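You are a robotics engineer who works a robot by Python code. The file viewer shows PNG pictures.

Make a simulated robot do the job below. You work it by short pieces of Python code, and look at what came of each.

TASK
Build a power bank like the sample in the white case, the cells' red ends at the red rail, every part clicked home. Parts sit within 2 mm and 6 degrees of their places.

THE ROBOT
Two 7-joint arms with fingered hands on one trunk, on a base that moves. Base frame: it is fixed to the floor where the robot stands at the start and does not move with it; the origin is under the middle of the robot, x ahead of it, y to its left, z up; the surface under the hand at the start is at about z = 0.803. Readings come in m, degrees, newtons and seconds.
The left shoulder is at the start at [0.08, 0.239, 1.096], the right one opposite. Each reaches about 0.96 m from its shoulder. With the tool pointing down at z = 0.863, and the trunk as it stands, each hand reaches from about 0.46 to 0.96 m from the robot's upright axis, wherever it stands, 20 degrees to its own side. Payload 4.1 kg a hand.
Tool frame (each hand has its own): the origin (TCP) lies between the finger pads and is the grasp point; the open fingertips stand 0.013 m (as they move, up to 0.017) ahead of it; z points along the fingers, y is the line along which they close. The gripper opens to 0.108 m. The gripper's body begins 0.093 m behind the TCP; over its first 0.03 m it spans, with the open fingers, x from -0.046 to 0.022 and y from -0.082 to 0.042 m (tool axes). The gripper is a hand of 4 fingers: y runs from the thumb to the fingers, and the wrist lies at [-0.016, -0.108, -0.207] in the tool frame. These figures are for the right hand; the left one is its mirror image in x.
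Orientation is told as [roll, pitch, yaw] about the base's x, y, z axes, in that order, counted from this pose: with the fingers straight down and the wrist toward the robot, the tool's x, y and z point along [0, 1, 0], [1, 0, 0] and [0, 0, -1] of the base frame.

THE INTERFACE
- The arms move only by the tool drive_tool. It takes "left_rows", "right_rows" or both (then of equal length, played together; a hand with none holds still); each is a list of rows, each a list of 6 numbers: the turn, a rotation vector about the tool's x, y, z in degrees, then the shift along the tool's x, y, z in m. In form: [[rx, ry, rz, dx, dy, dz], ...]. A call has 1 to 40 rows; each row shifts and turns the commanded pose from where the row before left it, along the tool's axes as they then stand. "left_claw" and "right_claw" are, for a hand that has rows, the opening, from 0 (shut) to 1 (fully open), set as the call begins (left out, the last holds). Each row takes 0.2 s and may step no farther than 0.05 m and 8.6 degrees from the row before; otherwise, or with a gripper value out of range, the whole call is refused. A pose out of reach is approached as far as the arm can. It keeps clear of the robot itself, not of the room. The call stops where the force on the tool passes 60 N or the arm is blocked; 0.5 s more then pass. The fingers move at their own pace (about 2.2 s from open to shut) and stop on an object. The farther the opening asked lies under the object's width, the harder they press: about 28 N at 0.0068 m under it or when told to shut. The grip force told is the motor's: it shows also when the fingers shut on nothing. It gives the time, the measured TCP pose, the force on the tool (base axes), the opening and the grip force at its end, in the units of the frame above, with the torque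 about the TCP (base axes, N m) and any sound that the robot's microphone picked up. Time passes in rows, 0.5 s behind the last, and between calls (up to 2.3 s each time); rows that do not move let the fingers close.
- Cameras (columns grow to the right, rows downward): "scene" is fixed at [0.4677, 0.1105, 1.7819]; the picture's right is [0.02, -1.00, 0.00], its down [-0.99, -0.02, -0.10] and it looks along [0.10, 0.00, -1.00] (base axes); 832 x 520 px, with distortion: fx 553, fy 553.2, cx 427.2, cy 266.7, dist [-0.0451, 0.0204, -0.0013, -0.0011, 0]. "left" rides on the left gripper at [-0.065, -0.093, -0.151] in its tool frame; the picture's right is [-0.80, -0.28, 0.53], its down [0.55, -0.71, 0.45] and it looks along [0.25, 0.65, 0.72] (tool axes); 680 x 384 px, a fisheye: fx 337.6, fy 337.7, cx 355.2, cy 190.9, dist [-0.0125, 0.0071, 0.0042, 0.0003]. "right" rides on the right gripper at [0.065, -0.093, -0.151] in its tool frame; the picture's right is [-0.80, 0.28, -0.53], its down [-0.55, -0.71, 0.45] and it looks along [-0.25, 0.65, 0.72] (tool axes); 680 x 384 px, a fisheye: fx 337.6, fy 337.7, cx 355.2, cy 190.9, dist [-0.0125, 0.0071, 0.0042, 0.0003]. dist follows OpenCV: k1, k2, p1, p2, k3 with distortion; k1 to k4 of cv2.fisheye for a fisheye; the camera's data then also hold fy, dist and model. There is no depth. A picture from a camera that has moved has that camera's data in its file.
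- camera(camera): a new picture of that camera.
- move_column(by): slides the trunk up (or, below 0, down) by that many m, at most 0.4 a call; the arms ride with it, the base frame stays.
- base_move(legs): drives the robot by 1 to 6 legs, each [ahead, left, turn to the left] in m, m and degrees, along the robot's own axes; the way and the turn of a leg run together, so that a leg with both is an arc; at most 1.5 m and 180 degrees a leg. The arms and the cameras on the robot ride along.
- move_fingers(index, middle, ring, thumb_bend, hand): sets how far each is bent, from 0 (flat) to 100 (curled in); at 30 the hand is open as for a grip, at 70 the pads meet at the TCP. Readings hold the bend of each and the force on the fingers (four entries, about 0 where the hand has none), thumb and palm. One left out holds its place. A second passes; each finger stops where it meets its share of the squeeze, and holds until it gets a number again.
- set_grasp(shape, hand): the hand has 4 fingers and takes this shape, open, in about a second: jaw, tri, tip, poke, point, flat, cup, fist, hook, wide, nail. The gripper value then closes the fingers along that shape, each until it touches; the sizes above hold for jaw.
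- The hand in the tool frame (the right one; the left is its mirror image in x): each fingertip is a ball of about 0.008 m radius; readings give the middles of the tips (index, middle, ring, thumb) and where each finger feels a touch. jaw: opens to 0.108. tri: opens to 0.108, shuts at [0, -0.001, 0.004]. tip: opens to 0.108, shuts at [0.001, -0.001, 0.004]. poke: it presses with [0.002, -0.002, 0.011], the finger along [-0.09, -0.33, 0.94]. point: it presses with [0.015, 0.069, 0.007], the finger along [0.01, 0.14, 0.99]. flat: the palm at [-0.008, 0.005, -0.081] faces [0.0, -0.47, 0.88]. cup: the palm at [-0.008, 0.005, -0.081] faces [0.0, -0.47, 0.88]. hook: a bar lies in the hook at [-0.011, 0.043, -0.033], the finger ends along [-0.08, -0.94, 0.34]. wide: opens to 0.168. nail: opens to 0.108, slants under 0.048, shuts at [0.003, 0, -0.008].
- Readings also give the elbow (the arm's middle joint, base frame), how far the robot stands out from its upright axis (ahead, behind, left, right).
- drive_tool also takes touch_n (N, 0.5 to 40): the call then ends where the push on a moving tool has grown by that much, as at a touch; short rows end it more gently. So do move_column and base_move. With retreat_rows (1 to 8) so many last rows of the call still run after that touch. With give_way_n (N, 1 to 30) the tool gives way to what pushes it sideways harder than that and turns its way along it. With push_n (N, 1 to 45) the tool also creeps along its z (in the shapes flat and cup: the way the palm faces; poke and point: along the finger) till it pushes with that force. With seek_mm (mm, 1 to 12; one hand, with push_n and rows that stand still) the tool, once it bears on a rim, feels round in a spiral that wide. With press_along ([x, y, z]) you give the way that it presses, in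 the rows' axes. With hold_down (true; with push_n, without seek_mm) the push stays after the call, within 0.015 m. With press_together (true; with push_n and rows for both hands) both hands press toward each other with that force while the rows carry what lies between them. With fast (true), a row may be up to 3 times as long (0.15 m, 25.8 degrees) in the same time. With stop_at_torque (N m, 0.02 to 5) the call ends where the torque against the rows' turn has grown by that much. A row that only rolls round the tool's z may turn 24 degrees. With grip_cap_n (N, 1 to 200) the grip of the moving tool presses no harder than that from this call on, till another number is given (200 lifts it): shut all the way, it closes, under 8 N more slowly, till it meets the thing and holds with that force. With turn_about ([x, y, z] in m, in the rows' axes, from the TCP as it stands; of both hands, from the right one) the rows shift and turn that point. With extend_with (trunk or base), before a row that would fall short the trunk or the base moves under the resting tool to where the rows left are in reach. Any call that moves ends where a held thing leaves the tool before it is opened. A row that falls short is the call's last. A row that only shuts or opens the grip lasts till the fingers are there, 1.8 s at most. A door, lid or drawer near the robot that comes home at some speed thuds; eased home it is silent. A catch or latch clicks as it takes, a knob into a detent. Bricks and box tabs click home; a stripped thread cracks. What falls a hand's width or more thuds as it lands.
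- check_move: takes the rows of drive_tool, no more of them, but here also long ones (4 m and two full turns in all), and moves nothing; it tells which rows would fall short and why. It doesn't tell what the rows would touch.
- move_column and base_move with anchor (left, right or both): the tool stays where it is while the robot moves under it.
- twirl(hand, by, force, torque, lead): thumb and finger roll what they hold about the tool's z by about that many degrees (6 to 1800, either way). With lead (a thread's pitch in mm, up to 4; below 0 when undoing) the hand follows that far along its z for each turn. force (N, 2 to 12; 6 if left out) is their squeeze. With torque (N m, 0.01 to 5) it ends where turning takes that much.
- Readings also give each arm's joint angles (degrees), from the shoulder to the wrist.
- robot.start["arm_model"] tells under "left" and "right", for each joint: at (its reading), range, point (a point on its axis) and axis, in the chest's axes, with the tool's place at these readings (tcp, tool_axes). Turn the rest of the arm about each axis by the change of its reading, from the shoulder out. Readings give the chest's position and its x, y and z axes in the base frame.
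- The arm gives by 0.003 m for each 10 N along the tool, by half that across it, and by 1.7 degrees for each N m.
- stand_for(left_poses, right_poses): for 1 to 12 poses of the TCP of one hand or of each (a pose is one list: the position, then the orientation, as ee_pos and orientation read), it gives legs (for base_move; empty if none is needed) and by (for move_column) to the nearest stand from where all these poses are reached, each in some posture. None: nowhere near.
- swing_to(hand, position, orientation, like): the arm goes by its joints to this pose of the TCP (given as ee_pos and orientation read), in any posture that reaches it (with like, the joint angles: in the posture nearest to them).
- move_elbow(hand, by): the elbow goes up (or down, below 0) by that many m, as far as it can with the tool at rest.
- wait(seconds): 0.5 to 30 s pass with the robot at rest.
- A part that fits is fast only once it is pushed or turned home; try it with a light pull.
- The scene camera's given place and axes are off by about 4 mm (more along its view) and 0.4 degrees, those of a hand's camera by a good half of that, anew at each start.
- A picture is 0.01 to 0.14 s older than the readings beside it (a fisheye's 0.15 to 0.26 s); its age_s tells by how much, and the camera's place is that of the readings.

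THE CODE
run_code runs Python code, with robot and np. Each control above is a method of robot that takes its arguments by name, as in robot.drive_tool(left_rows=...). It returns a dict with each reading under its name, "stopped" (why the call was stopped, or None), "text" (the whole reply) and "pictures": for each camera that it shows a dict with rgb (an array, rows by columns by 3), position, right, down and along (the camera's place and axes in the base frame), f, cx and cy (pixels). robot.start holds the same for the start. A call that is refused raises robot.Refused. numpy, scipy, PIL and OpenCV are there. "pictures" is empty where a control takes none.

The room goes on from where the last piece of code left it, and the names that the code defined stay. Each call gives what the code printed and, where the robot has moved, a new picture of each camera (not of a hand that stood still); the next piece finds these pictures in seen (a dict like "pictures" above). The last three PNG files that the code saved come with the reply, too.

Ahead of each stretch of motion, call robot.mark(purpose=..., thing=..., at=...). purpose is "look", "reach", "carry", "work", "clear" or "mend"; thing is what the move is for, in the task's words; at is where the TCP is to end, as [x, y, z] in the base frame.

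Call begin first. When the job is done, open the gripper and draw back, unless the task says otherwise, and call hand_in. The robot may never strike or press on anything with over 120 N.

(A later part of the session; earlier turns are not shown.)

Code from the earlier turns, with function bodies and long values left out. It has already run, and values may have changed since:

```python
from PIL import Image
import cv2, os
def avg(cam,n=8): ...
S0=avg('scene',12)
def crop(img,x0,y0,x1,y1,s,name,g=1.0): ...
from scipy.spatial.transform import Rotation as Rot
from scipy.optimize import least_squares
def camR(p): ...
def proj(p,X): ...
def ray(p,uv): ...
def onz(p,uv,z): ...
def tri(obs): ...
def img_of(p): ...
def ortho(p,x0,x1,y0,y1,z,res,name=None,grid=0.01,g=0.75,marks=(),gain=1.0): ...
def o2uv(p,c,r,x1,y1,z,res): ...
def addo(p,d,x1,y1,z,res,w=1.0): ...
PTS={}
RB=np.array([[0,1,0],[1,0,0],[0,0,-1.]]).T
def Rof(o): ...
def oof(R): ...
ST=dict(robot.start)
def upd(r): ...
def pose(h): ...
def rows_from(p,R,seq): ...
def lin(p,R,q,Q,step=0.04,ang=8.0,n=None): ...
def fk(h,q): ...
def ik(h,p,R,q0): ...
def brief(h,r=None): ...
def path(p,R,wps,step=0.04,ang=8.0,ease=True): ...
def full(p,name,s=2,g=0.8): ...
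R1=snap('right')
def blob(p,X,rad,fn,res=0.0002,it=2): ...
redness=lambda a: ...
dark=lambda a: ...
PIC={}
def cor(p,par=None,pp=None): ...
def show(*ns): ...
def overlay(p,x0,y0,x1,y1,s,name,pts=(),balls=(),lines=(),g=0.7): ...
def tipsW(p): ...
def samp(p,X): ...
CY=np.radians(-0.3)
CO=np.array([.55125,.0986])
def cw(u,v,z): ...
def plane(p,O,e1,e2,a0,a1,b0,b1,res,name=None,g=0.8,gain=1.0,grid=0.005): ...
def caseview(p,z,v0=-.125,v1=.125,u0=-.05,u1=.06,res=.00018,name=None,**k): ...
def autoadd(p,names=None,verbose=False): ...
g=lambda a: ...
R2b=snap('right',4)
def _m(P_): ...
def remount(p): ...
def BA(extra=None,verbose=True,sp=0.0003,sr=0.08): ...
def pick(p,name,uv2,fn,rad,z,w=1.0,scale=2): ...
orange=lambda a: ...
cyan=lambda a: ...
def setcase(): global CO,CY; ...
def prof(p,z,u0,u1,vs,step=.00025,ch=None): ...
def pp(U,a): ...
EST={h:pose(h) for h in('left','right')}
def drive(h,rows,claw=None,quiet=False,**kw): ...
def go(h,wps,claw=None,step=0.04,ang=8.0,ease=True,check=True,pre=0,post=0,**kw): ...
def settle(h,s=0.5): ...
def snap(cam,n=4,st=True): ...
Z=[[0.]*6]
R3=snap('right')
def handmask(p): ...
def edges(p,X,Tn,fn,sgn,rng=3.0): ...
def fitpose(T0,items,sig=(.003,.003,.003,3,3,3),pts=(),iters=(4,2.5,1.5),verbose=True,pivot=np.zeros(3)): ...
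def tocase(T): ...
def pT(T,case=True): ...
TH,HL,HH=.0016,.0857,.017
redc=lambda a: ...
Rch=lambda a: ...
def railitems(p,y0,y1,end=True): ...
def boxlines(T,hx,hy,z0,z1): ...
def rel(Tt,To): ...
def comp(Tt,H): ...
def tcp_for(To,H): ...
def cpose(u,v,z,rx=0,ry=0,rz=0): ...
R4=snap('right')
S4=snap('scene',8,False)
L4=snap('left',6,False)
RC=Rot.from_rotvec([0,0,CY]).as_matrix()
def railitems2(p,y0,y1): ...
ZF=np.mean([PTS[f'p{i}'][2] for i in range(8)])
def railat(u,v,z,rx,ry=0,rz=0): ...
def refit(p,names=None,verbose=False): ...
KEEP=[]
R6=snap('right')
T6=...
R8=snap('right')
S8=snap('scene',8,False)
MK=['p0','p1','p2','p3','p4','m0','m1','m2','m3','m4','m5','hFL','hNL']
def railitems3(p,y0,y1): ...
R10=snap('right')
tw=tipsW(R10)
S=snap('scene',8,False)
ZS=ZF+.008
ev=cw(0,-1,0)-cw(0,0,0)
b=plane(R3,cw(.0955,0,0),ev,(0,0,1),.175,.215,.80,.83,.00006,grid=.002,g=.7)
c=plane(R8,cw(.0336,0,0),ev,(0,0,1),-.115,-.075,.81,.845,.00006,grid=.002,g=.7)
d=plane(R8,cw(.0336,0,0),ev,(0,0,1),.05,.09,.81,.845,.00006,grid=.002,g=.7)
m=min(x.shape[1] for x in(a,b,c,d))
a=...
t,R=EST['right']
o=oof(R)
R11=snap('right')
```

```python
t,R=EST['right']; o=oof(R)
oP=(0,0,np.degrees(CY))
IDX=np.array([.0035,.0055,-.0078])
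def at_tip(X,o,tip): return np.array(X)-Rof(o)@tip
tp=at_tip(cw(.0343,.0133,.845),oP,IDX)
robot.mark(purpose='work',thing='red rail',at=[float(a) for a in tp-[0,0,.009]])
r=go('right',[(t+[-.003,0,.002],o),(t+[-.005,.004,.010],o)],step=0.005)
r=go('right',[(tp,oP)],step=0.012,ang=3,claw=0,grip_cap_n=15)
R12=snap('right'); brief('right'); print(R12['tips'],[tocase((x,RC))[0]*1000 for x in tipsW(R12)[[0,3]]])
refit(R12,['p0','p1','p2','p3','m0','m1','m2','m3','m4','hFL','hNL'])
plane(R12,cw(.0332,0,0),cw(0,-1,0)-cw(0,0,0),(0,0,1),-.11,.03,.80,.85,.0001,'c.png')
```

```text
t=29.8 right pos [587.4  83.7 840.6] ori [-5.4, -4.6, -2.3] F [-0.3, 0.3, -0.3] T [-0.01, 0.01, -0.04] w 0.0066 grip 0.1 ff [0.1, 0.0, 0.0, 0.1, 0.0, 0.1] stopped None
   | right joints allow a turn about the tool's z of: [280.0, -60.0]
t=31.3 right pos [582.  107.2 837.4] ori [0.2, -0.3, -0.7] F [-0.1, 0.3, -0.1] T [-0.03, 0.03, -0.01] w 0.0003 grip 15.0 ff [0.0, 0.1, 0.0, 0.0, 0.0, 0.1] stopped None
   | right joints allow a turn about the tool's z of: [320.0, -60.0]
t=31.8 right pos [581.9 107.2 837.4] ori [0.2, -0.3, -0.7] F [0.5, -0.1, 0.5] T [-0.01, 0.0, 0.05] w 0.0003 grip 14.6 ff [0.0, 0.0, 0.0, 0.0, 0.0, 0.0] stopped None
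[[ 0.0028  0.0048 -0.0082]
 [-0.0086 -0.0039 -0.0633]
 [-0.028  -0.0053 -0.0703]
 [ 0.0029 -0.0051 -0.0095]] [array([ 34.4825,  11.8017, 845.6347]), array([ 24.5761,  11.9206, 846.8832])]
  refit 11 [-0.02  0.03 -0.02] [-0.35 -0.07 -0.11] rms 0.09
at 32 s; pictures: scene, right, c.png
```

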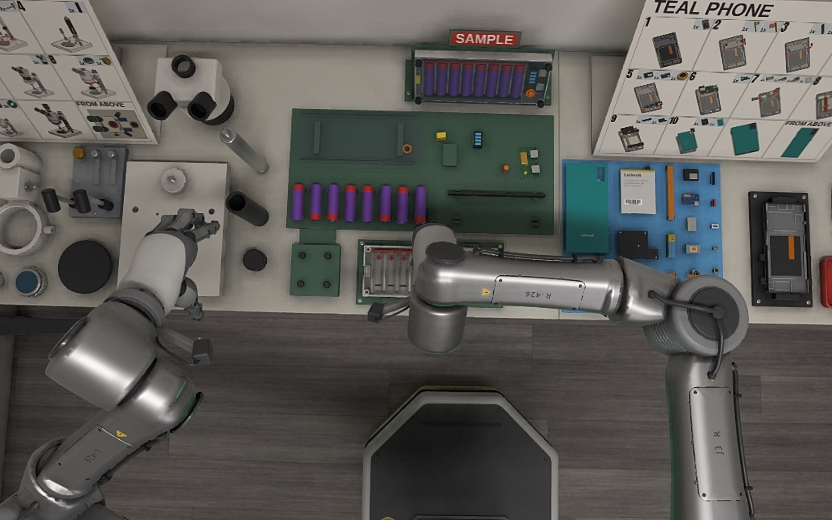

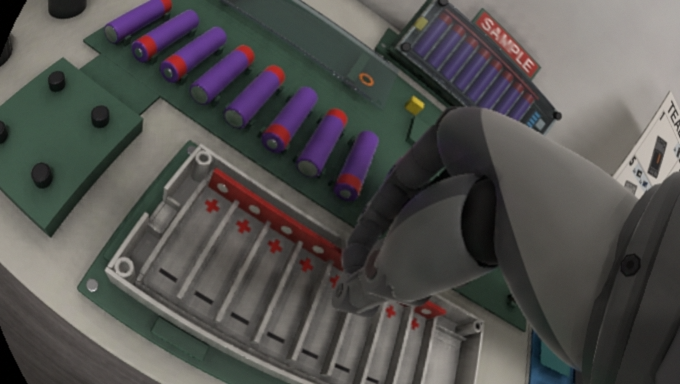

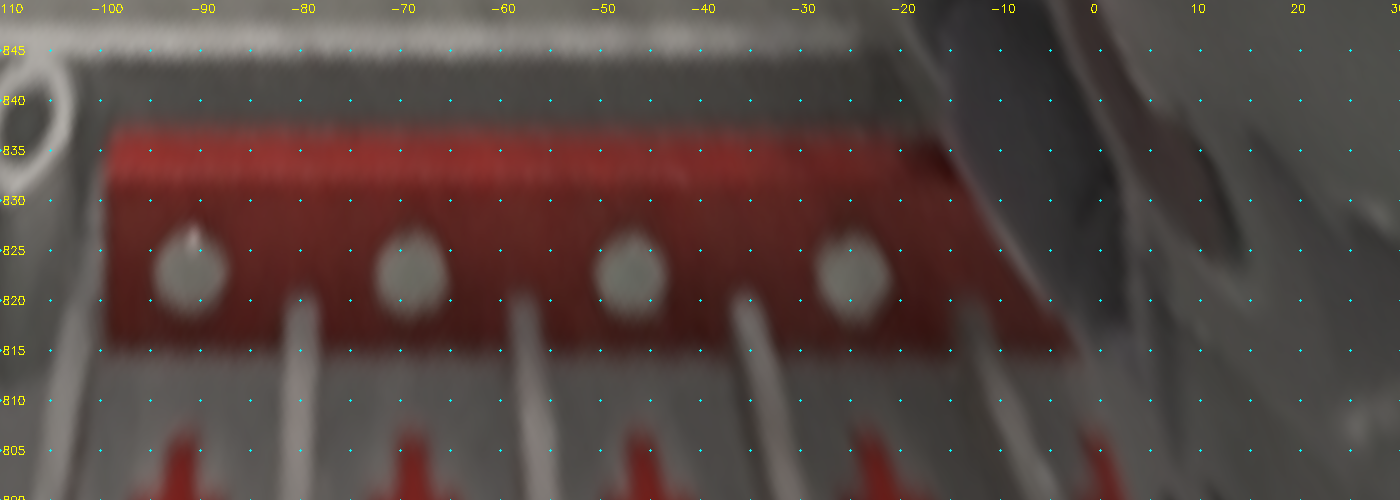

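```python
t,R=EST['right']; o=oof(R)
r=go('right',[(t+[0,0,-.016],o)],step=0.002,ease=False,touch_n=10)
R13=snap('right'); brief('right'); print(R13['tips'],[tocase((x,RC))[0]*1000 for x in tipsW(R13)[[0,3]]])
refit(R13,['p0','p1','p2','p3','m0','m1','m2','m3','m4','hFL','hNL'])
plane(R13,cw(.0332,0,0),cw(0,-1,0)-cw(0,0,0),(0,0,1),-.11,.03,.80,.85,.0001,'c.png')
print(r['text'][-600:]); print([k for k in r if not k.startswith(('left','right'))])
```

```text
t=34.2 right pos [582.1 107.4 826.8] ori [0.2, -0.3, -0.7] F [0.5, 0.6, 2.3] T [0.02, 0.0, -0.01] w 0.0003 grip 15.8 ff [0.0, 0.0, 0.0, 0.0, 0.1, 0.0] stopped stopped in row 9 (right hand): the force on the tool changed by as much as was asked; the commanded pose now lies on the row's line, as far along as the tool got
   | right joints allow a turn about the tool's z of: [320.0, -60.0]
   | heard: snap
   | stopped in row 9 (right hand): the force on the tool changed by as much as was asked; the commanded pose now lies on the row's line, as far along as the tool got
t=34.7 right pos [582.1 107.5 826.8] ori [0.2, -0.3, -0.7] F [-0.1, 0.1, 3.0] T [0.02, -0.02, -0.05] w 0.0003 grip 15.3 ff [0.1, 0.1, 0.0, 0.1, 0.0, 0.1] stopped None
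[[ 0.0028  0.0048 -0.0082]
 [-0.0086 -0.0039 -0.0633]
 [-0.028  -0.0053 -0.0703]
 [ 0.0029 -0.0051 -0.0095]] [array([ 34.6796,  12.1036, 835.0347]), array([ 24.7731,  12.2226, 836.2832])]
  refit 11 [-0.01  0.02 -0.03] [-0.04 -0.02  1.22] rms 0.11
 -0.0095]]
right_joint angles: [81.2, 20.7, -69.6, 93.5, -134.7, 90.8, -93.3]
right_elbow: [0.4727, -0.2433, 1.0589]
right joints allow a turn about the tool's z of: [320.0, -60.0]
trunk travel left (down, up): [-0.6, 0.34]
robot x, y, heading: [-0.0004, -0.0036, 0.0]
stands out: [0.632, 0.289, 0.683, 0.319]
chest position: [0.0049, 0.0025, 1.0922]
chest axes: [[1.0, 0.0, -0.0036], [0.0, 1.0, -0.002], [0.0036, 0.002, 1.0]]
heard: snap
stopped in row 9 (right hand): the force on the tool changed by as much as was asked; the commanded pose now lies on the row's line, as far along as the tool got
['stopped', 'text', 'time', 'trunk travel left (down, up)', 'robot x, y, heading', 'stands out', 'chest position', 'chest axes', 'heard', 'stopped in row 9 (right hand)', 'pictures']
at 35 s; pictures: scene, right, c.png
```

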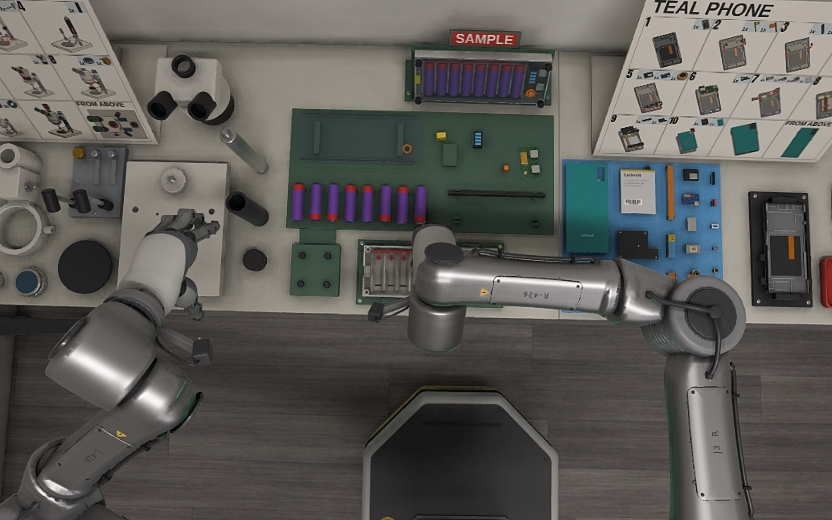

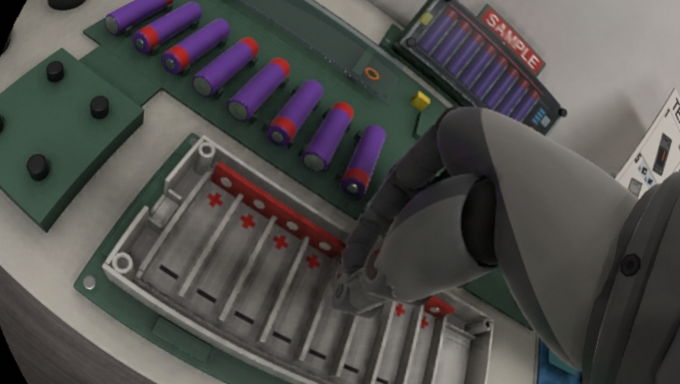

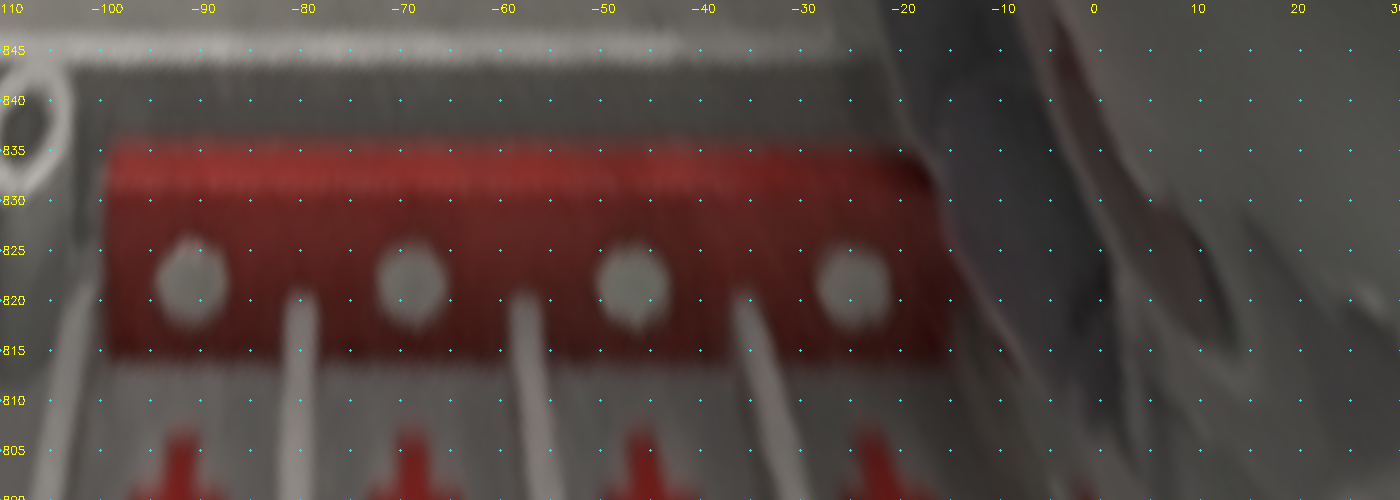

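```python
HL=.08675; HH=.0174
G=lambda a:a[...,1]
gm=lambda a:a[...,1]-a[...,0]
def blk(p,y0,y1,end=True):
    it=[(p,(TH,y0,HH),(TH,y1,HH),(1,0,1),G,1),(p,(-TH,y0,0),(-TH,min(y1,.062),0),(-1,0,-1),gm,1)]
    if end: it.append((p,(-TH,HL,.002),(-TH,HL,.015),(0,1,0),G,1))
    return it
Tb=fitpose(cpose(.1432,-.115,.8054),blk(R2b,-.0,.083)+blk(R3,.0,.083)+blk(R1,.02,.083)+[(S0,(TH,-.08,HH),(TH,.08,HH),(1,0,1),G,1),(S0,(-TH,-.06,0),(-TH,.06,0),(-1,0,-1),G,1)],sig=(.003,.003,.001,.1,1,1),iters=(6,4,2.5,1.5)); pT(Tb)
Tr=fitpose(cpose(.0975,-.115,.8054),railitems(R2b,-.005,.083)+railitems(R1,.012,.083)+railitems2(S0,-.08,.08),sig=(.003,.003,.001,.1,1,1)); pT(Tr)
overlay(R3,220,80,400,220,7,'a.png',lines=boxlines(Tb,TH,HL,0,HH))
show('mFL','mNR','ring','btn','gauge','yel','dot','usb1','usb2')
```

```text
resid ['53:-0.58/0.17', '41:0.09/0.21', '8:0.14/0.12', '55:-0.01/0.17', '41:-0.41/0.25', '8:-0.05/0.12', '41:0.22/0.35', '27:-0.25/0.18', '8:-0.10/0.03', '94:0.63/0.50', '80:0.48/0.16']
  uvz [ 142.08 -114.84  808.03] rot [-0.06 -3.34 -0.43]
  resid ['58:0.04/0.05', '52:-0.23/0.27', '58:0.18/0.11', '8:-0.09/0.11', '47:-0.50/0.05', '40:-0.01/0.09', '47:-0.02/0.12', '8:0.11/0.04', '106:-0.04/0.08', '106:0.28/0.16']
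  uvz [  98.18 -114.47  805.04] rot [0.19 0.06 0.17]
mFL [850.4 354.7 805.4]; mNR [ 625.7 -121.5  805.4]; ring [774.5 143.7 818.8]; btn [741.4 -33.  827.2]; gauge [794.6  16.8 819.4]; yel [799.9  82.7 820.9]; dot [737.6 -70.4 808. ]; usb1 [771.2 -85.  814.2]; usb2 [743.4 -87.6 814.1]
at 35 s; pictures: a.png
```

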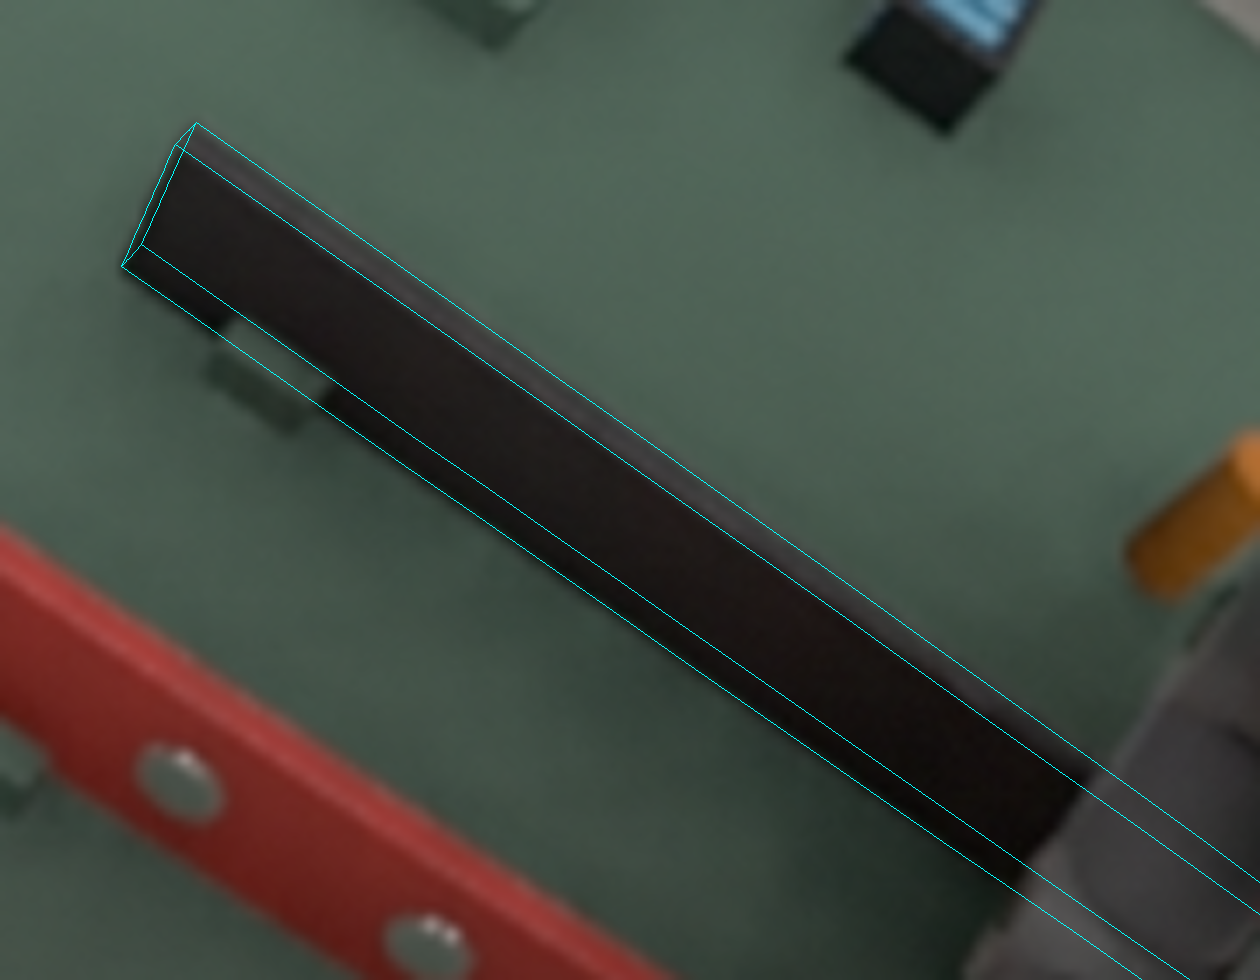

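```python
def settle(h,s=0.5):
    r=upd(robot.wait(seconds=s)); return r
def truetcp(p):
    pp=PIC.get(id(p),np.zeros(6)); return p['tcp'][0]+pp[3:],Rot.from_rotvec(pp[:3]).as_matrix()@p['tcp'][1]
def tipsW(p):
    t,R=truetcp(p); return t+p['tips']@R.T
H6=rel(truetcp(R6),T6); print(H6[0],Rot.from_matrix(RB@H6[1]).as_euler('xyz',degrees=True),[T6[1].T@(x-T6[0])*1000 for x in tipsW(R6)[[0,3]]])
Tb=cpose(.1432,-.1147,.8053)
ob=np.array([0,-4.3,-2.4]); mid=np.array([.0026,-.0010,-.0085])
gb=at_tip(Tb[0]+Tb[1]@[-.0002,-.012,.0142],ob,mid); print(gb)
robot.mark(purpose='reach',thing='black rail',at=[float(a) for a in gb])
t,R=EST['right']
r=go('right',[(t+[0,0,.016],oof(R)),(gb+[-.02,.02,.04],ob),(gb+[0,0,.02],ob)],step=0.035,claw=0.15)
R14=snap('right'); brief('right'); print(EST['right'][0],R14['tips'])
refit(R14,['p2','p3','p4','p5','p6','p7','hFR'])
overlay(R14,0,60,480,384,3,'a.png',lines=boxlines(Tb,TH,HL,0,HH),pts=list(PTS.values()))
```

```text
[ 0.014  -0.0022  0.0035] [-1.4005  4.6149  2.3389] [array([  6.2292, -12.2672,  10.3094]), array([ -7.2501, -12.1638,  11.9331])]
[ 0.6954 -0.0323  0.8111]
t=36.8 right pos [695.4 -31.  830.2] ori [0.0, -4.1, -2.3] F [0.1, 0.0, -0.6] T [0.01, 0.01, 0.03] w 0.0159 grip 0.0 ff [0.0, 0.0, 0.0, 0.0, 0.1, 0.1] stopped None
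   | right joints allow a turn about the tool's z of: [130.0, -40.0]
t=37.3 right pos [695.4 -31.  830.3] ori [0.0, -4.1, -2.3] F [0.0, -0.6, 0.3] T [0.0, -0.01, 0.0] w 0.0159 grip 0.1 ff [0.1, 0.0, 0.0, 0.0, 0.0, 0.0] stopped None
[ 0.6954 -0.0323  0.8311] [[ 0.002   0.0166 -0.008 ]
 [-0.0084 -0.0042 -0.0512]
 [-0.0267 -0.0087 -0.0597]
 [ 0.0004 -0.0157 -0.0095]]
  refit 2 [ 0.01  0.01 -0.03] [-0.12  0.38  0.11] rms 0.09
at 37 s; pictures: scene, right, a.png
```

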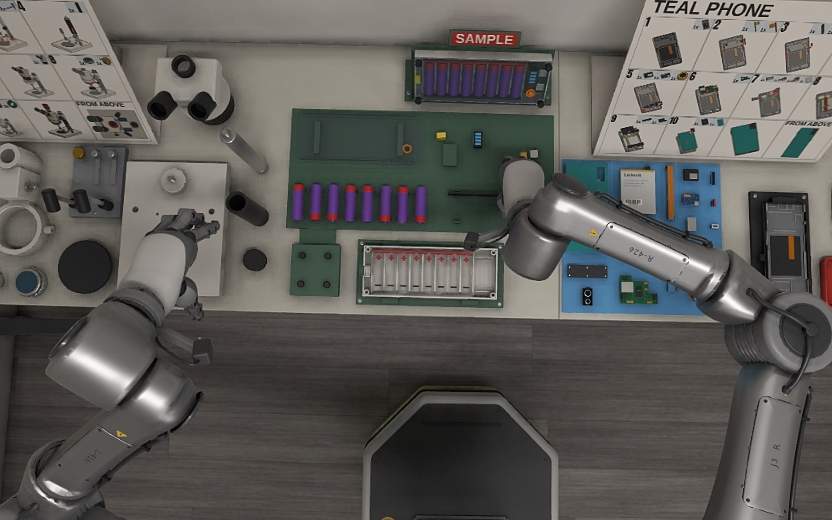

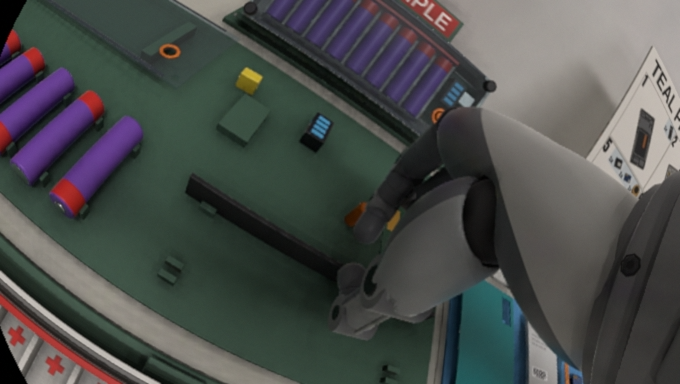

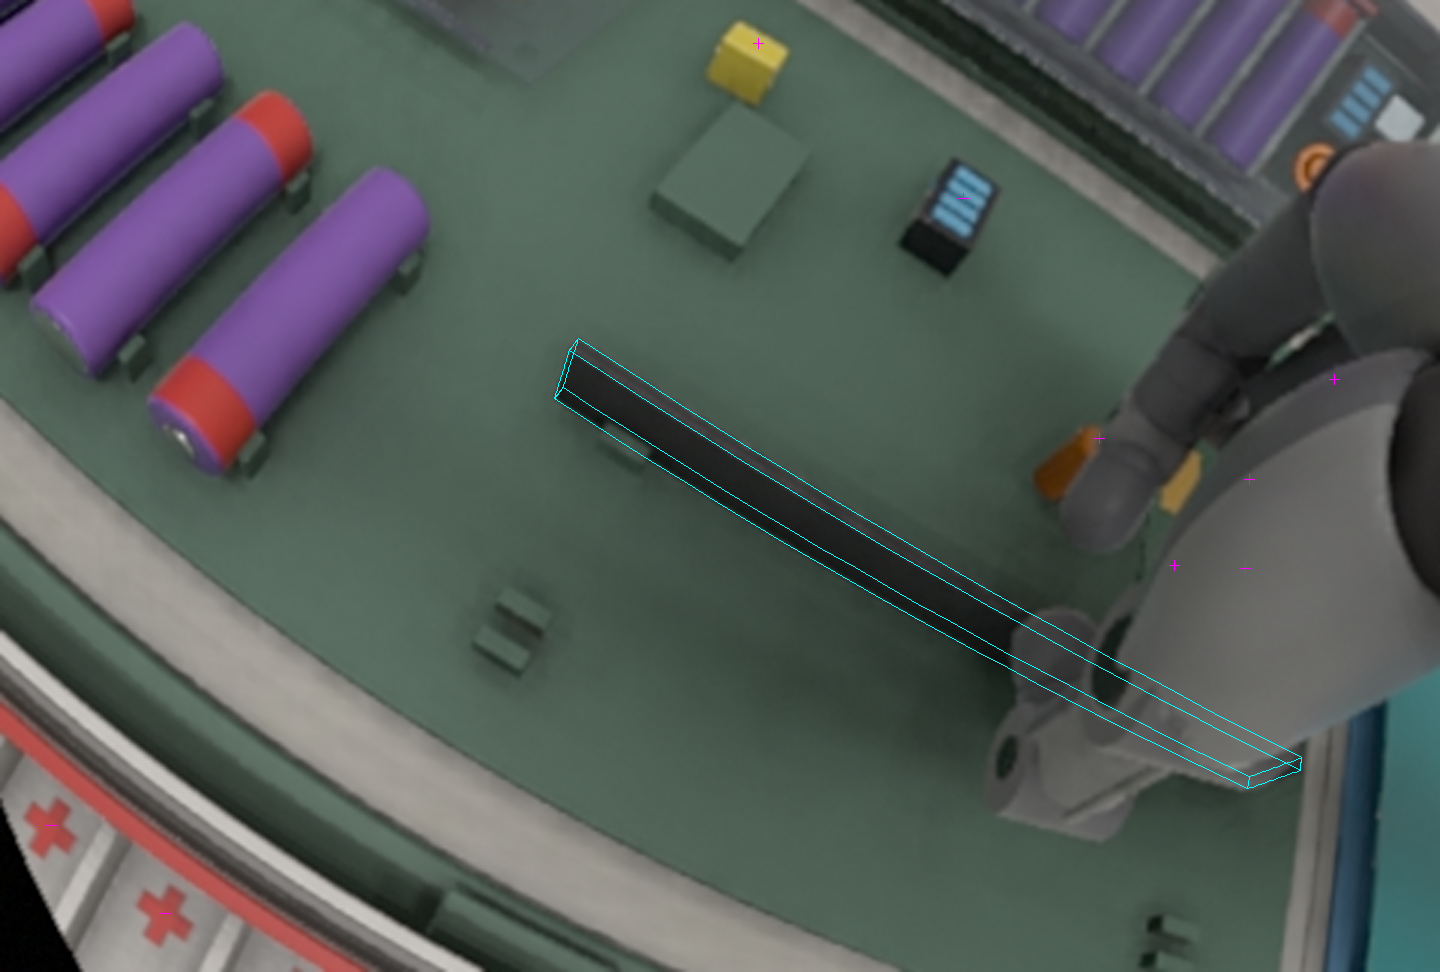

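```python
r=go('right',[(gb+[0,-.0005,.0005],ob)],step=0.01)
r=drive('right',Z,claw=0,grip_cap_n=8)
settle('right'); brief('right'); print(ST['right_fingertips'])
H=rel(EST['right'],Tb)
t,o=tcp_for(railat(-.0346,.0998,ZS+.005,-6),H); print(t,o)
robot.mark(purpose='carry',thing='black rail',at=[float(a) for a in t-[0,0,.011]])
p0=EST['right'][0]
r=go('right',[(p0+[0,0,.022],ob),(p0+[-.02,.015,.052],ob),(t+[.004,0,.02],o),(t,o)],step=0.03)
R15=snap('right'); brief('right'); S15=snap('scene',8,False); L15=snap('left',6,False)
T15=comp(R15['tcp'],H); pT(T15)
overlay(R15,120,100,480,384,4,'a.png',lines=boxlines(T15,TH,HL,0,HH),pts=list(PTS.values()))
overlay(S15,350,225,510,315,8,'b.png',lines=boxlines(T15,TH,HL,0,HH))
overlay(L15,540,100,680,280,6,'c.png',lines=boxlines(T15,TH,HL,0,HH))
```

```text
t=38.5 right pos [694.1 -30.9 809.8] ori [0.0, -4.1, -2.3] F [0.1, -0.1, 0.4] T [0.01, -0.01, -0.01] w 0.0159 grip 0.0 ff [0.1, 0.0, 0.0, 0.0, 0.0, 0.1] stopped None
   | right joints allow a turn about the tool's z of: [120.0, -40.0]
t=39.6 right pos [694.1 -31.  810. ] ori [0.0, -4.1, -2.3] F [-0.9, -0.7, -0.1] T [-0.02, 0.01, -0.05] w 0.0014 grip 8.0 ff [4.0, 0.0, 0.0, 0.0, 4.6, 0.1] stopped None
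   | right joints allow a turn about the tool's z of: [120.0, -40.0]
t=40.1 right pos [693.9 -31.  809.9] ori [0.0, -4.1, -2.3] F [-0.7, 0.0, -0.7] T [0.01, 0.01, 0.02] w 0.0014 grip 7.9 ff [6.1, 0.1, 0.0, 0.0, 6.4, 0.0] stopped None
[[0.0034, 0.0068, -0.0079], [-0.0091, -0.0039, -0.0581], [-0.0265, -0.0071, -0.0662], [0.0017, -0.0078, -0.0085]]
[0.5188 0.0979 0.8423] [-6.0153 -4.4683 -1.9398]
t=42.8 right pos [519.2  99.8 842.9] ori [-6.1, -4.0, -1.9] F [0.0, 0.3, -0.5] T [-0.01, -0.01, 0.01] w 0.0003 grip 7.1 ff [6.3, 0.1, 0.1, 0.0, 6.3, 0.0] stopped None
   | right joints allow a turn about the tool's z of: [270.0, -70.0]
t=43.3 right pos [519.3  99.8 843.1] ori [-6.1, -4.0, -2.1] F [0.7, -0.2, -1.0] T [0.01, 0.0, 0.0] w 0.0004 grip 7.6 ff [6.5, 0.1, 0.0, 0.1, 6.4, 0.0] stopped None
  uvz [-34.18  15.43 835.24] rot [-6.07  0.47 -0.17]
at 43 s; pictures: scene, right, a.png, b.png, c.png
```

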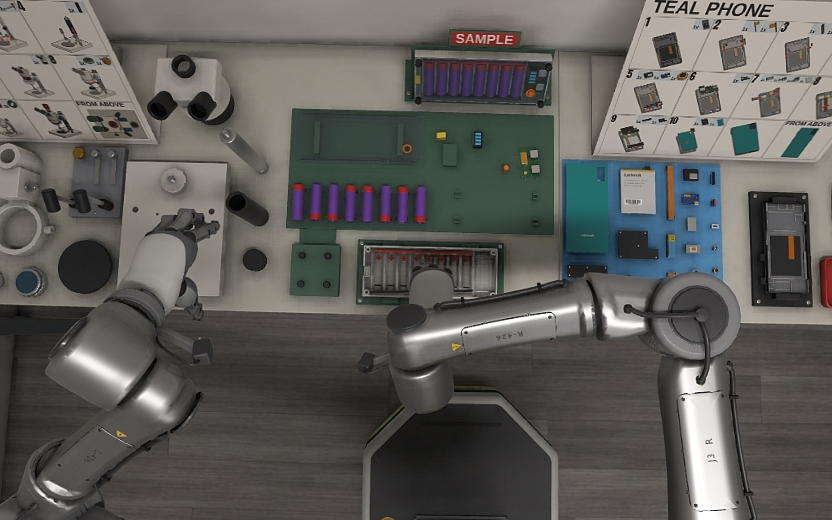

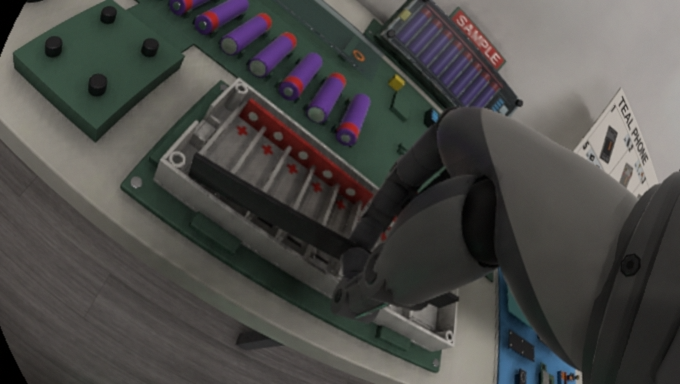

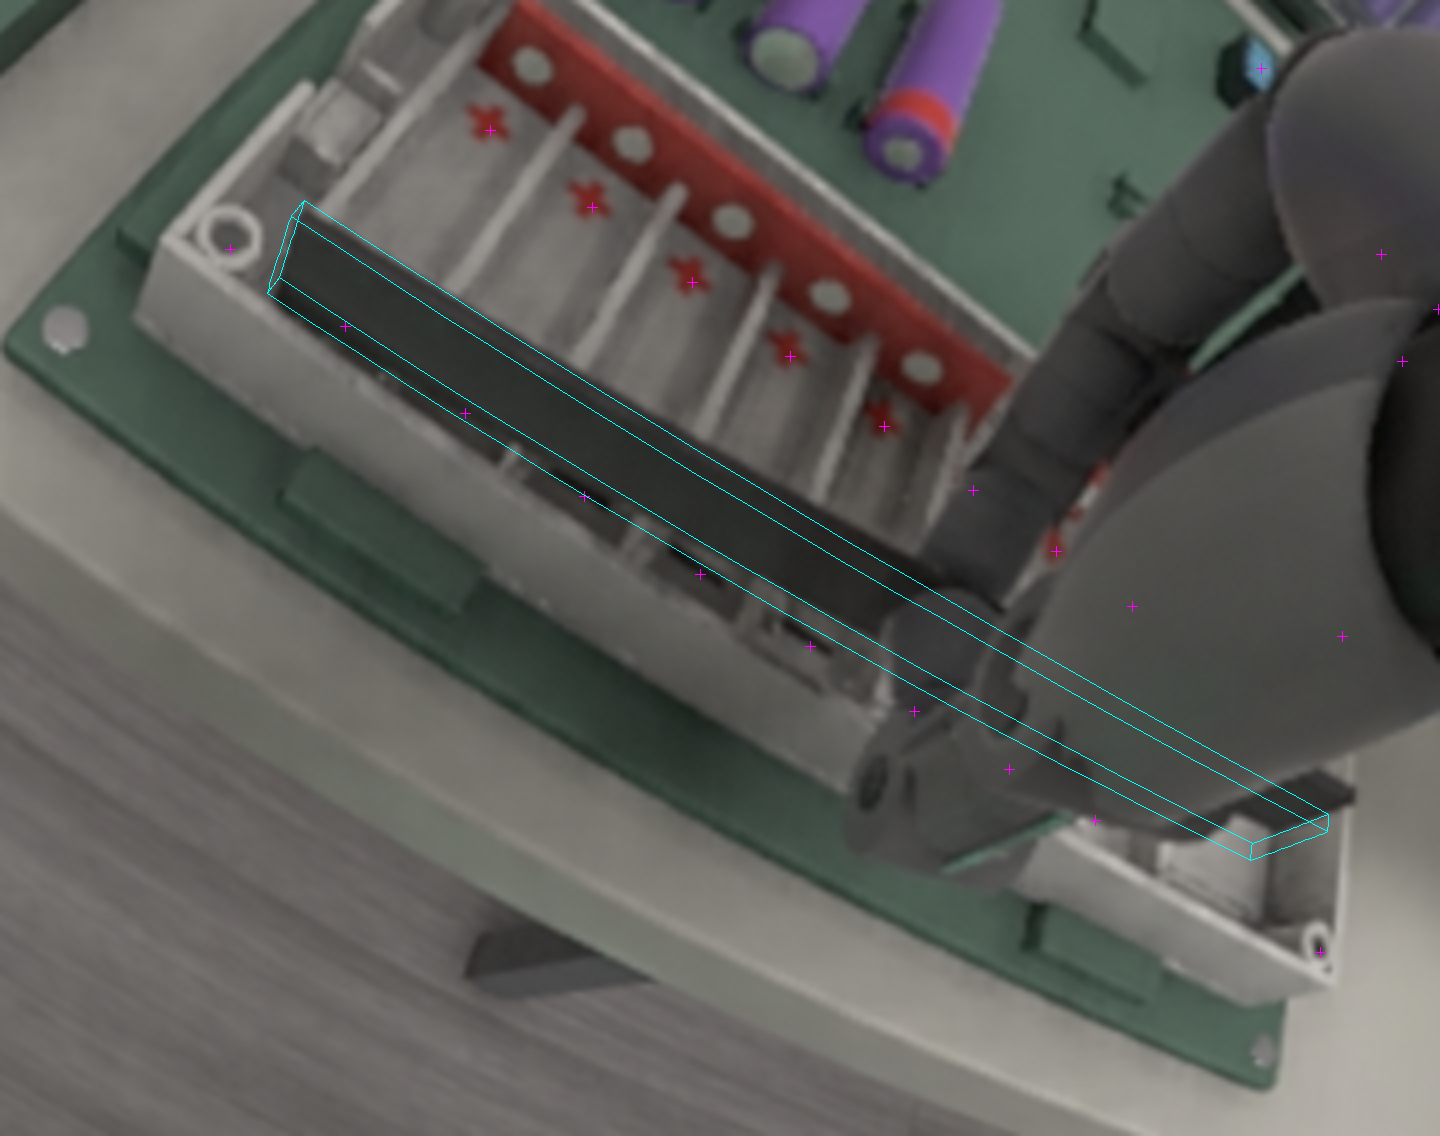

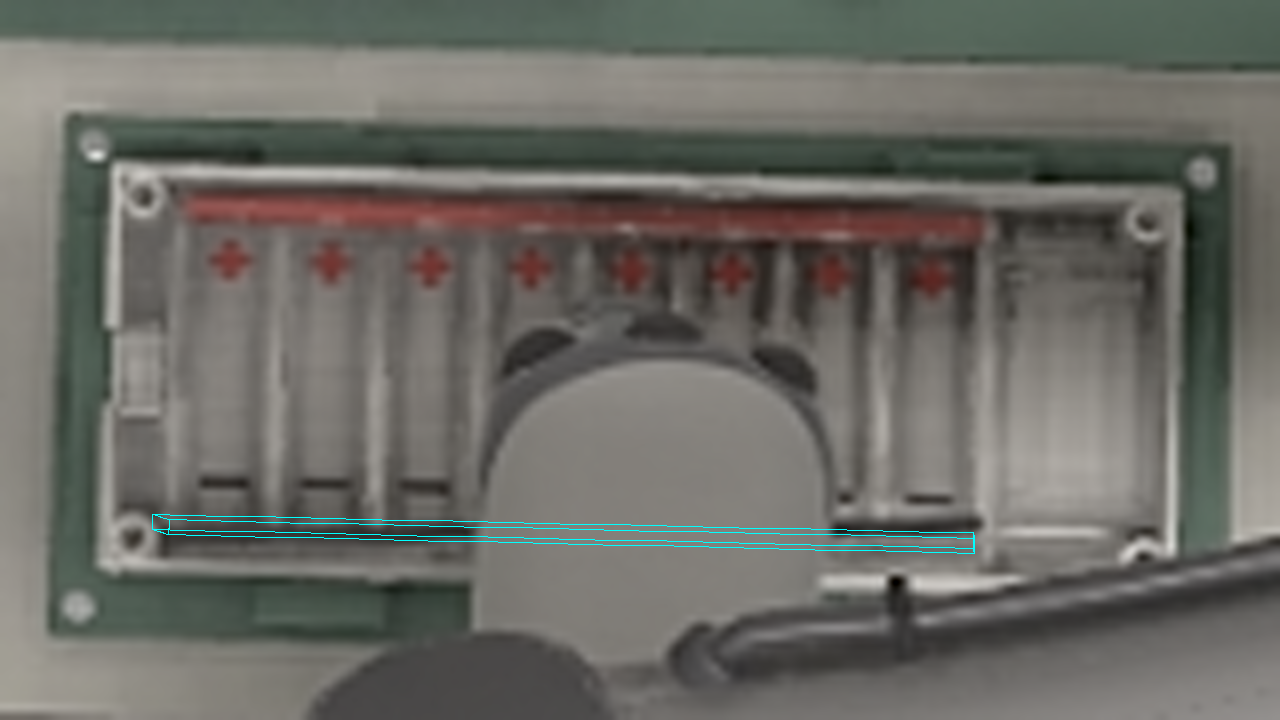

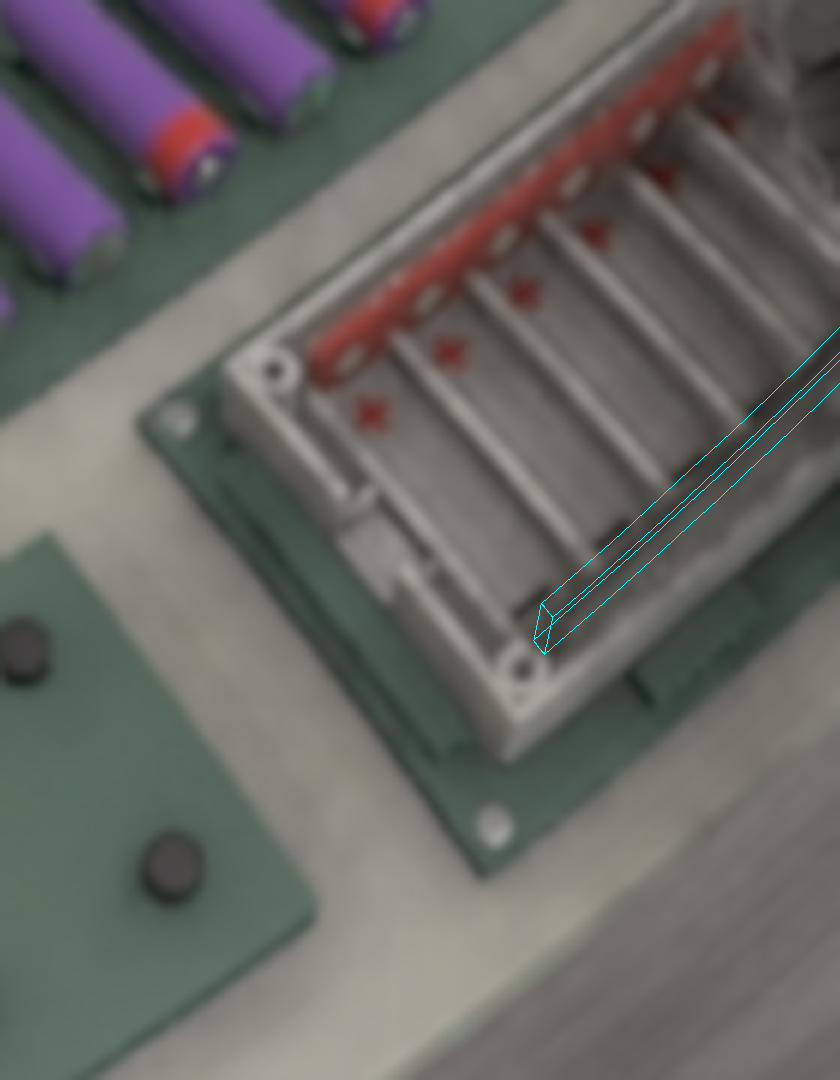

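```python
def markpos(p,k):
    return blob(p,PTS[k],*((.007,redness) if k[0]=='p' else (.006,dark) if k[0]=='m' else (.0036,dark)),it=3)[1]
for k in ['p0','p1','p2','p7','m0','m1','m7','hFL','hNL','hFR']:
    print(k,[((markpos(S_,k)-markpos(S0,k))[:2]*1000).round(2) for S_ in (S4,S8,S15)], ((markpos(L15,k)-markpos(L4,k))[:2]*1000).round(2) if k in('p0','p1','p2','hFL') else '')
gg=lambda p,b:cv2.cvtColor(img_of(p).astype(np.float32),cv2.COLOR_RGB2GRAY)[b[1]:b[3],b[0]:b[2]].copy()
for b in ((285,238,345,300),(355,262,410,284),(285,175,440,230)):
    print(b,[np.round(cv2.phaseCorrelate(gg(S0,b),gg(S_,b),cv2.createHanningWindow((b[2]-b[0],b[3]-b[1]),cv2.CV_32F))[0],2) for S_ in (S4,S8,S15)])
```

```text
p0 [array([0.05, 0.02]), array([0.34, 0.02]), array([0.3 , 0.31])] [0.49 0.26]
p1 [array([0.01, 0.02]), array([0.54, 0.16]), array([0.44, 0.43])] [0.56 0.3 ]
p2 [array([-0.01,  0.  ]), array([0.18, 0.06]), array([0.11, 0.31])] [0.61 0.18]
p7 [array([5.98, 1.13]), array([-4.35, -0.19]), array([0.36, 0.57])] 
m0 [array([0.02, 0.17]), array([ 0.27, -0.35]), array([-0.21, -0.82])] 
m1 [array([0.05, 0.05]), array([0.5 , 0.43]), array([ 0.02, -0.77])] 
m7 [array([-12.79,  -0.1 ]), array([-10.13,   0.25]), array([-4.13, -0.13])] 
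hFL [array([-0.12, -0.01]), array([0.08, 0.31]), array([0.21, 0.67])] [0.19 0.38]
hNL [array([ 0.01, -0.08]), array([ 0.4 , -0.17]), array([0.25, 0.06])] 
hFR [array([1.45, 0.42]), array([ 0.25, -0.05]), array([0.12, 0.62])] 
(285, 238, 345, 300) [array([-0.03, -0.06]), array([ 0.03, -0.02]), array([ 0.  , -0.04])]
(355, 262, 410, 284) [array([0.19, 0.02]), array([ 0.21, -0.12]), array([ 0.1 , -0.09])]
(285, 175, 440, 230) [array([-0.03,  0.11]), array([0.03, 0.04]), array([ 0.04, -0.02])]
at 43 s; pictures: none, as the robot has not moved
```

```python
CK=[f'p{i}' for i in range(8)]+[f'm{i}' for i in range(8)]+['hFL','hFR','hNL','hNR']
PTS0={k:v.copy() for k,v in PTS.items()}
def shiftcase(dx,dy):
    global CO
    for k in CK: PTS[k]=PTS[k]+[dx,dy,0]
    CO=CO+[dx,dy]
shiftcase(.0003,.0004)
def refit(p,names=None,sp=.0008,tol=.003):
    for it in range(2):
        D=[]
        for k in names:
            X=PTS[k]; uv0=proj(cor(p),X)
            if not(12<uv0[0]<p['rgb'].shape[1]-12 and 12<uv0[1]<p['rgb'].shape[0]-12): continue
            uv,Y=blob(p,X,*( (.007,redness) if k[0]=='p' else (.006,dark) if k[0]=='m' else (.0036,dark)),it=3)
            if np.linalg.norm(Y-X)<tol: D.append((X,uv))
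        X=np.array([d[0] for d in D]); U=np.array([d[1] for d in D]); sg=np.array([np.radians(.1)]*3+[sp]*3)
        s=least_squares(lambda v:np.concatenate([(proj(cor(p,None,v),X)-U).ravel()/.25,v/sg]),np.zeros(6),loss='soft_l1',x_scale=sg)
        PIC[id(p)]=s.x
    KEEP.append(p); print('  refit',len(D),np.degrees(s.x[:3]).round(2),(s.x[3:]*1000).round(2),'rms',np.std(s.fun[:-6]*.25).round(2))
MK2=['p0','p1','p2','p3','hFL','hNL']
refit(R15,MK2); refit(L15,['p0','p1','p2','hFL','hNL'])
print('true tcp',truetcp(R15)[0],'EST',EST['right'][0])
lum=lambda a:a.mean(-1)
def blk2(R_,S_):
    return [(R_,(TH,.005,HH),(TH,.083,HH),(1,0,1),lum,1),(R_,(-TH,HL,.002),(-TH,HL,.015),(0,1,0),lum,1),(R_,(-TH,.01,0),(-TH,.083,0),(-1,0,-1),lum,1),
            (R_,(TH,-.085,HH),(TH,-.077,HH),(1,0,1),lum,1),(R_,(-TH,-.085,0),(-TH,-.075,0),(-1,0,-1),lum,1),(R_,(-TH,-HL,.002),(-TH,-HL,.015),(0,-1,0),lum,1),
            (S_,(TH,.025,HH),(TH,.08,HH),(1,0,0),lum,1),(S_,(TH,-.083,HH),(TH,-.06,HH),(1,0,0),lum,1),(S_,(-TH,-.083,0),(-TH,-.06,0),(-1,0,0),lum,1)]
Tg=comp(truetcp(R15),H); Tg=(Tg[0],Rot.from_rotvec([0,0,np.radians(1.8)]).as_matrix()@Tg[1]); pT(Tg)
T15=fitpose(Tg,blk2(R15,S15),sig=(.0007,.0007,.0007,1,2,1),iters=(5,3,2,1.5)); pT(T15)
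for y in (HL,0,-HL): print(tocase((T15[0]+T15[1]@[0,y,0],T15[1]))[0]*1000)
print([T15[1].T@(x-T15[0])*1000 for x in tipsW(R15)[[0,3]]])
overlay(R15,150,120,480,360,4,'a.png',lines=boxlines(T15,TH,HL,0,HH),pts=list(PTS.values()))
overlay(S15,360,275,490,305,11,'b.png',lines=boxlines(T15,TH,HL,0,HH))
```

```text
refit 6 [-0.03 -0.04  0.05] [-0.8  -0.68 -0.11] rms 0.1
  refit 5 [-0.    0.   -0.03] [-0.05  0.06  0.06] rms 0.09
true tcp [0.5185 0.0991 0.843 ] EST [0.5188 0.0979 0.8423]
  uvz [-35.28  14.33 835.13] rot [-6.1   0.43  1.68]
  resid ['52:-0.06/0.11', '1:-1.35/0.00', '15:-0.46/0.64', '3:-0.17/0.05', '-', '8:-0.28/0.55', '36:-0.07/0.34', '15:0.35/0.07', '15:0.81/0.07']
  uvz [-35.41  14.28 837.97] rot [-6.74  4.54  1.59]
[-38.6035 100.3727 827.8187]
[-35.408   14.2784 837.9736]
[-32.2125 -71.8159 848.1285]
[array([  6.5378, -12.0178,  12.2028]), array([ -7.6097, -12.6339,  11.6774])]
at 43 s; pictures: a.png, b.png
```

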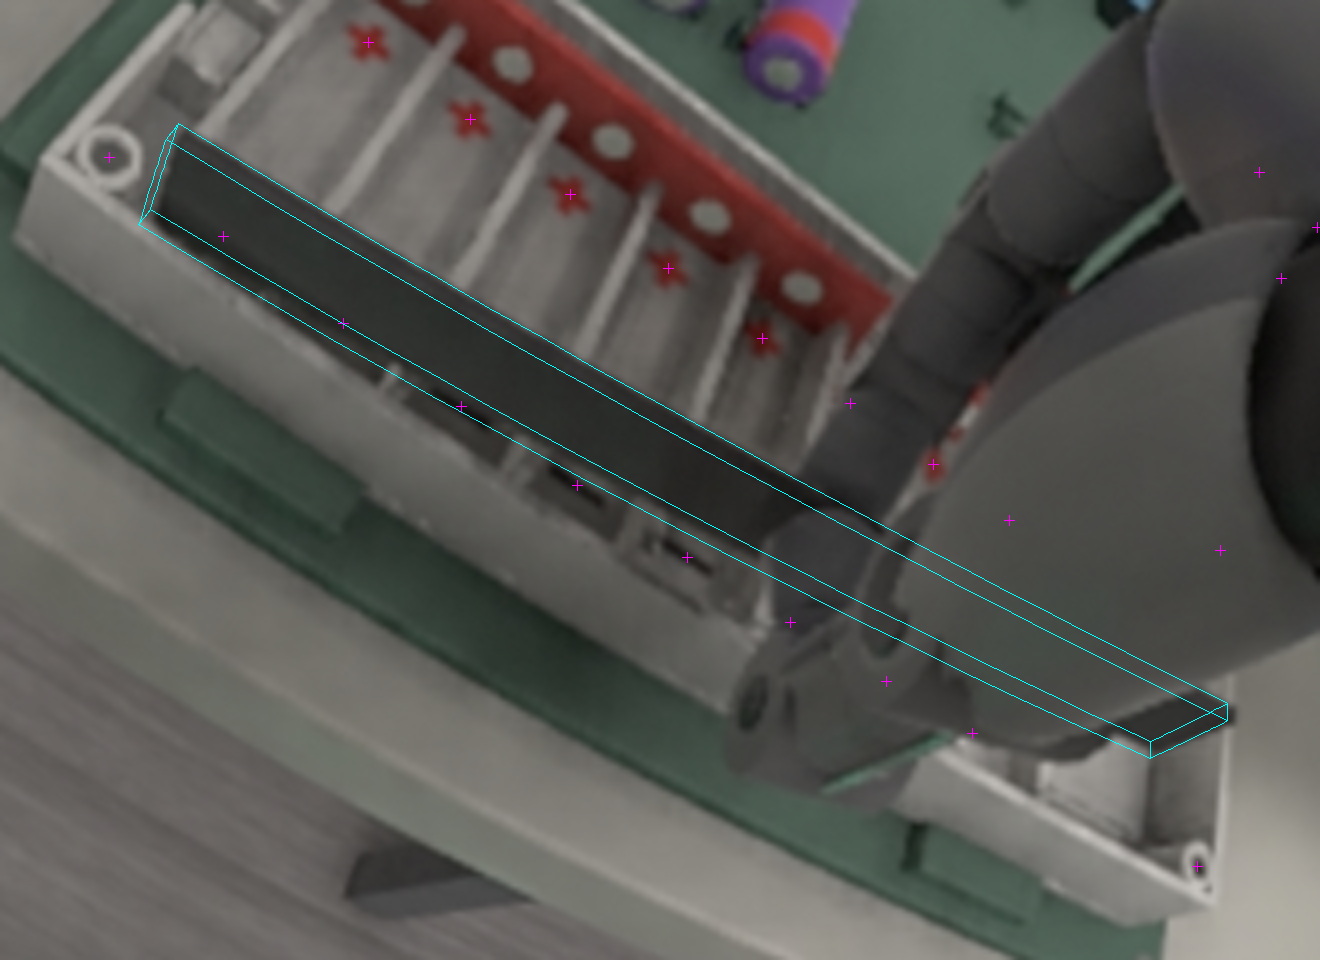

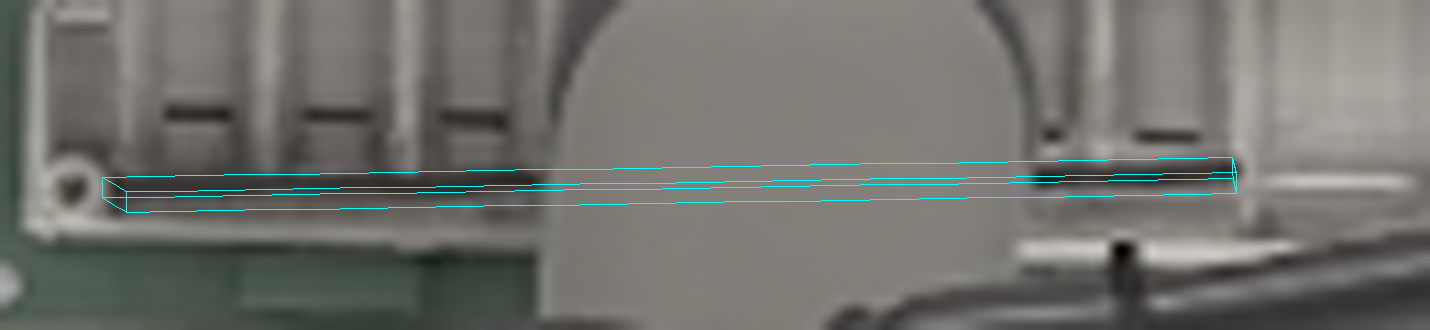

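```python
def zoom(p,cx,cy,r,s,g=0.6,gain=1.0,**k):
    x0,y0=int(cx-r),int(cy-r); q=dict(p); 
    a=overlay(p,x0,y0,x0+2*r,y0+2*r,s,None,g=g,**k)
    for i in range(0,2*r):
        if (x0+i)%5==0: cv2.putText(a,str(x0+i),(int((i+.5)*s)-10,10),0,.35,(255,255,0),1)
        if (y0+i)%5==0: cv2.putText(a,str(y0+i),(0,int((i+.5)*s)+4),0,.35,(255,255,0),1)
        for j in range(0,2*r):
            if (x0+i)%5==0 and (y0+j)%5==0: cv2.circle(a,(int((i+.5)*s),int((j+.5)*s)),1,(0,255,255),-1)
    return a
def save(rows,name): Image.fromarray(np.vstack([np.hstack(r) for r in rows])).save(name)
save([[zoom(R15,200,165,22,15),zoom(R15,443,300,22,15)],[zoom(R15,260,205,22,15),zoom(R15,325,243,22,15)]],'a.png')
save([[zoom(S15,385,290,22,15),zoom(S15,462,290,22,15)]],'b.png')
```

```text
at 43 s; pictures: a.png, b.png
```

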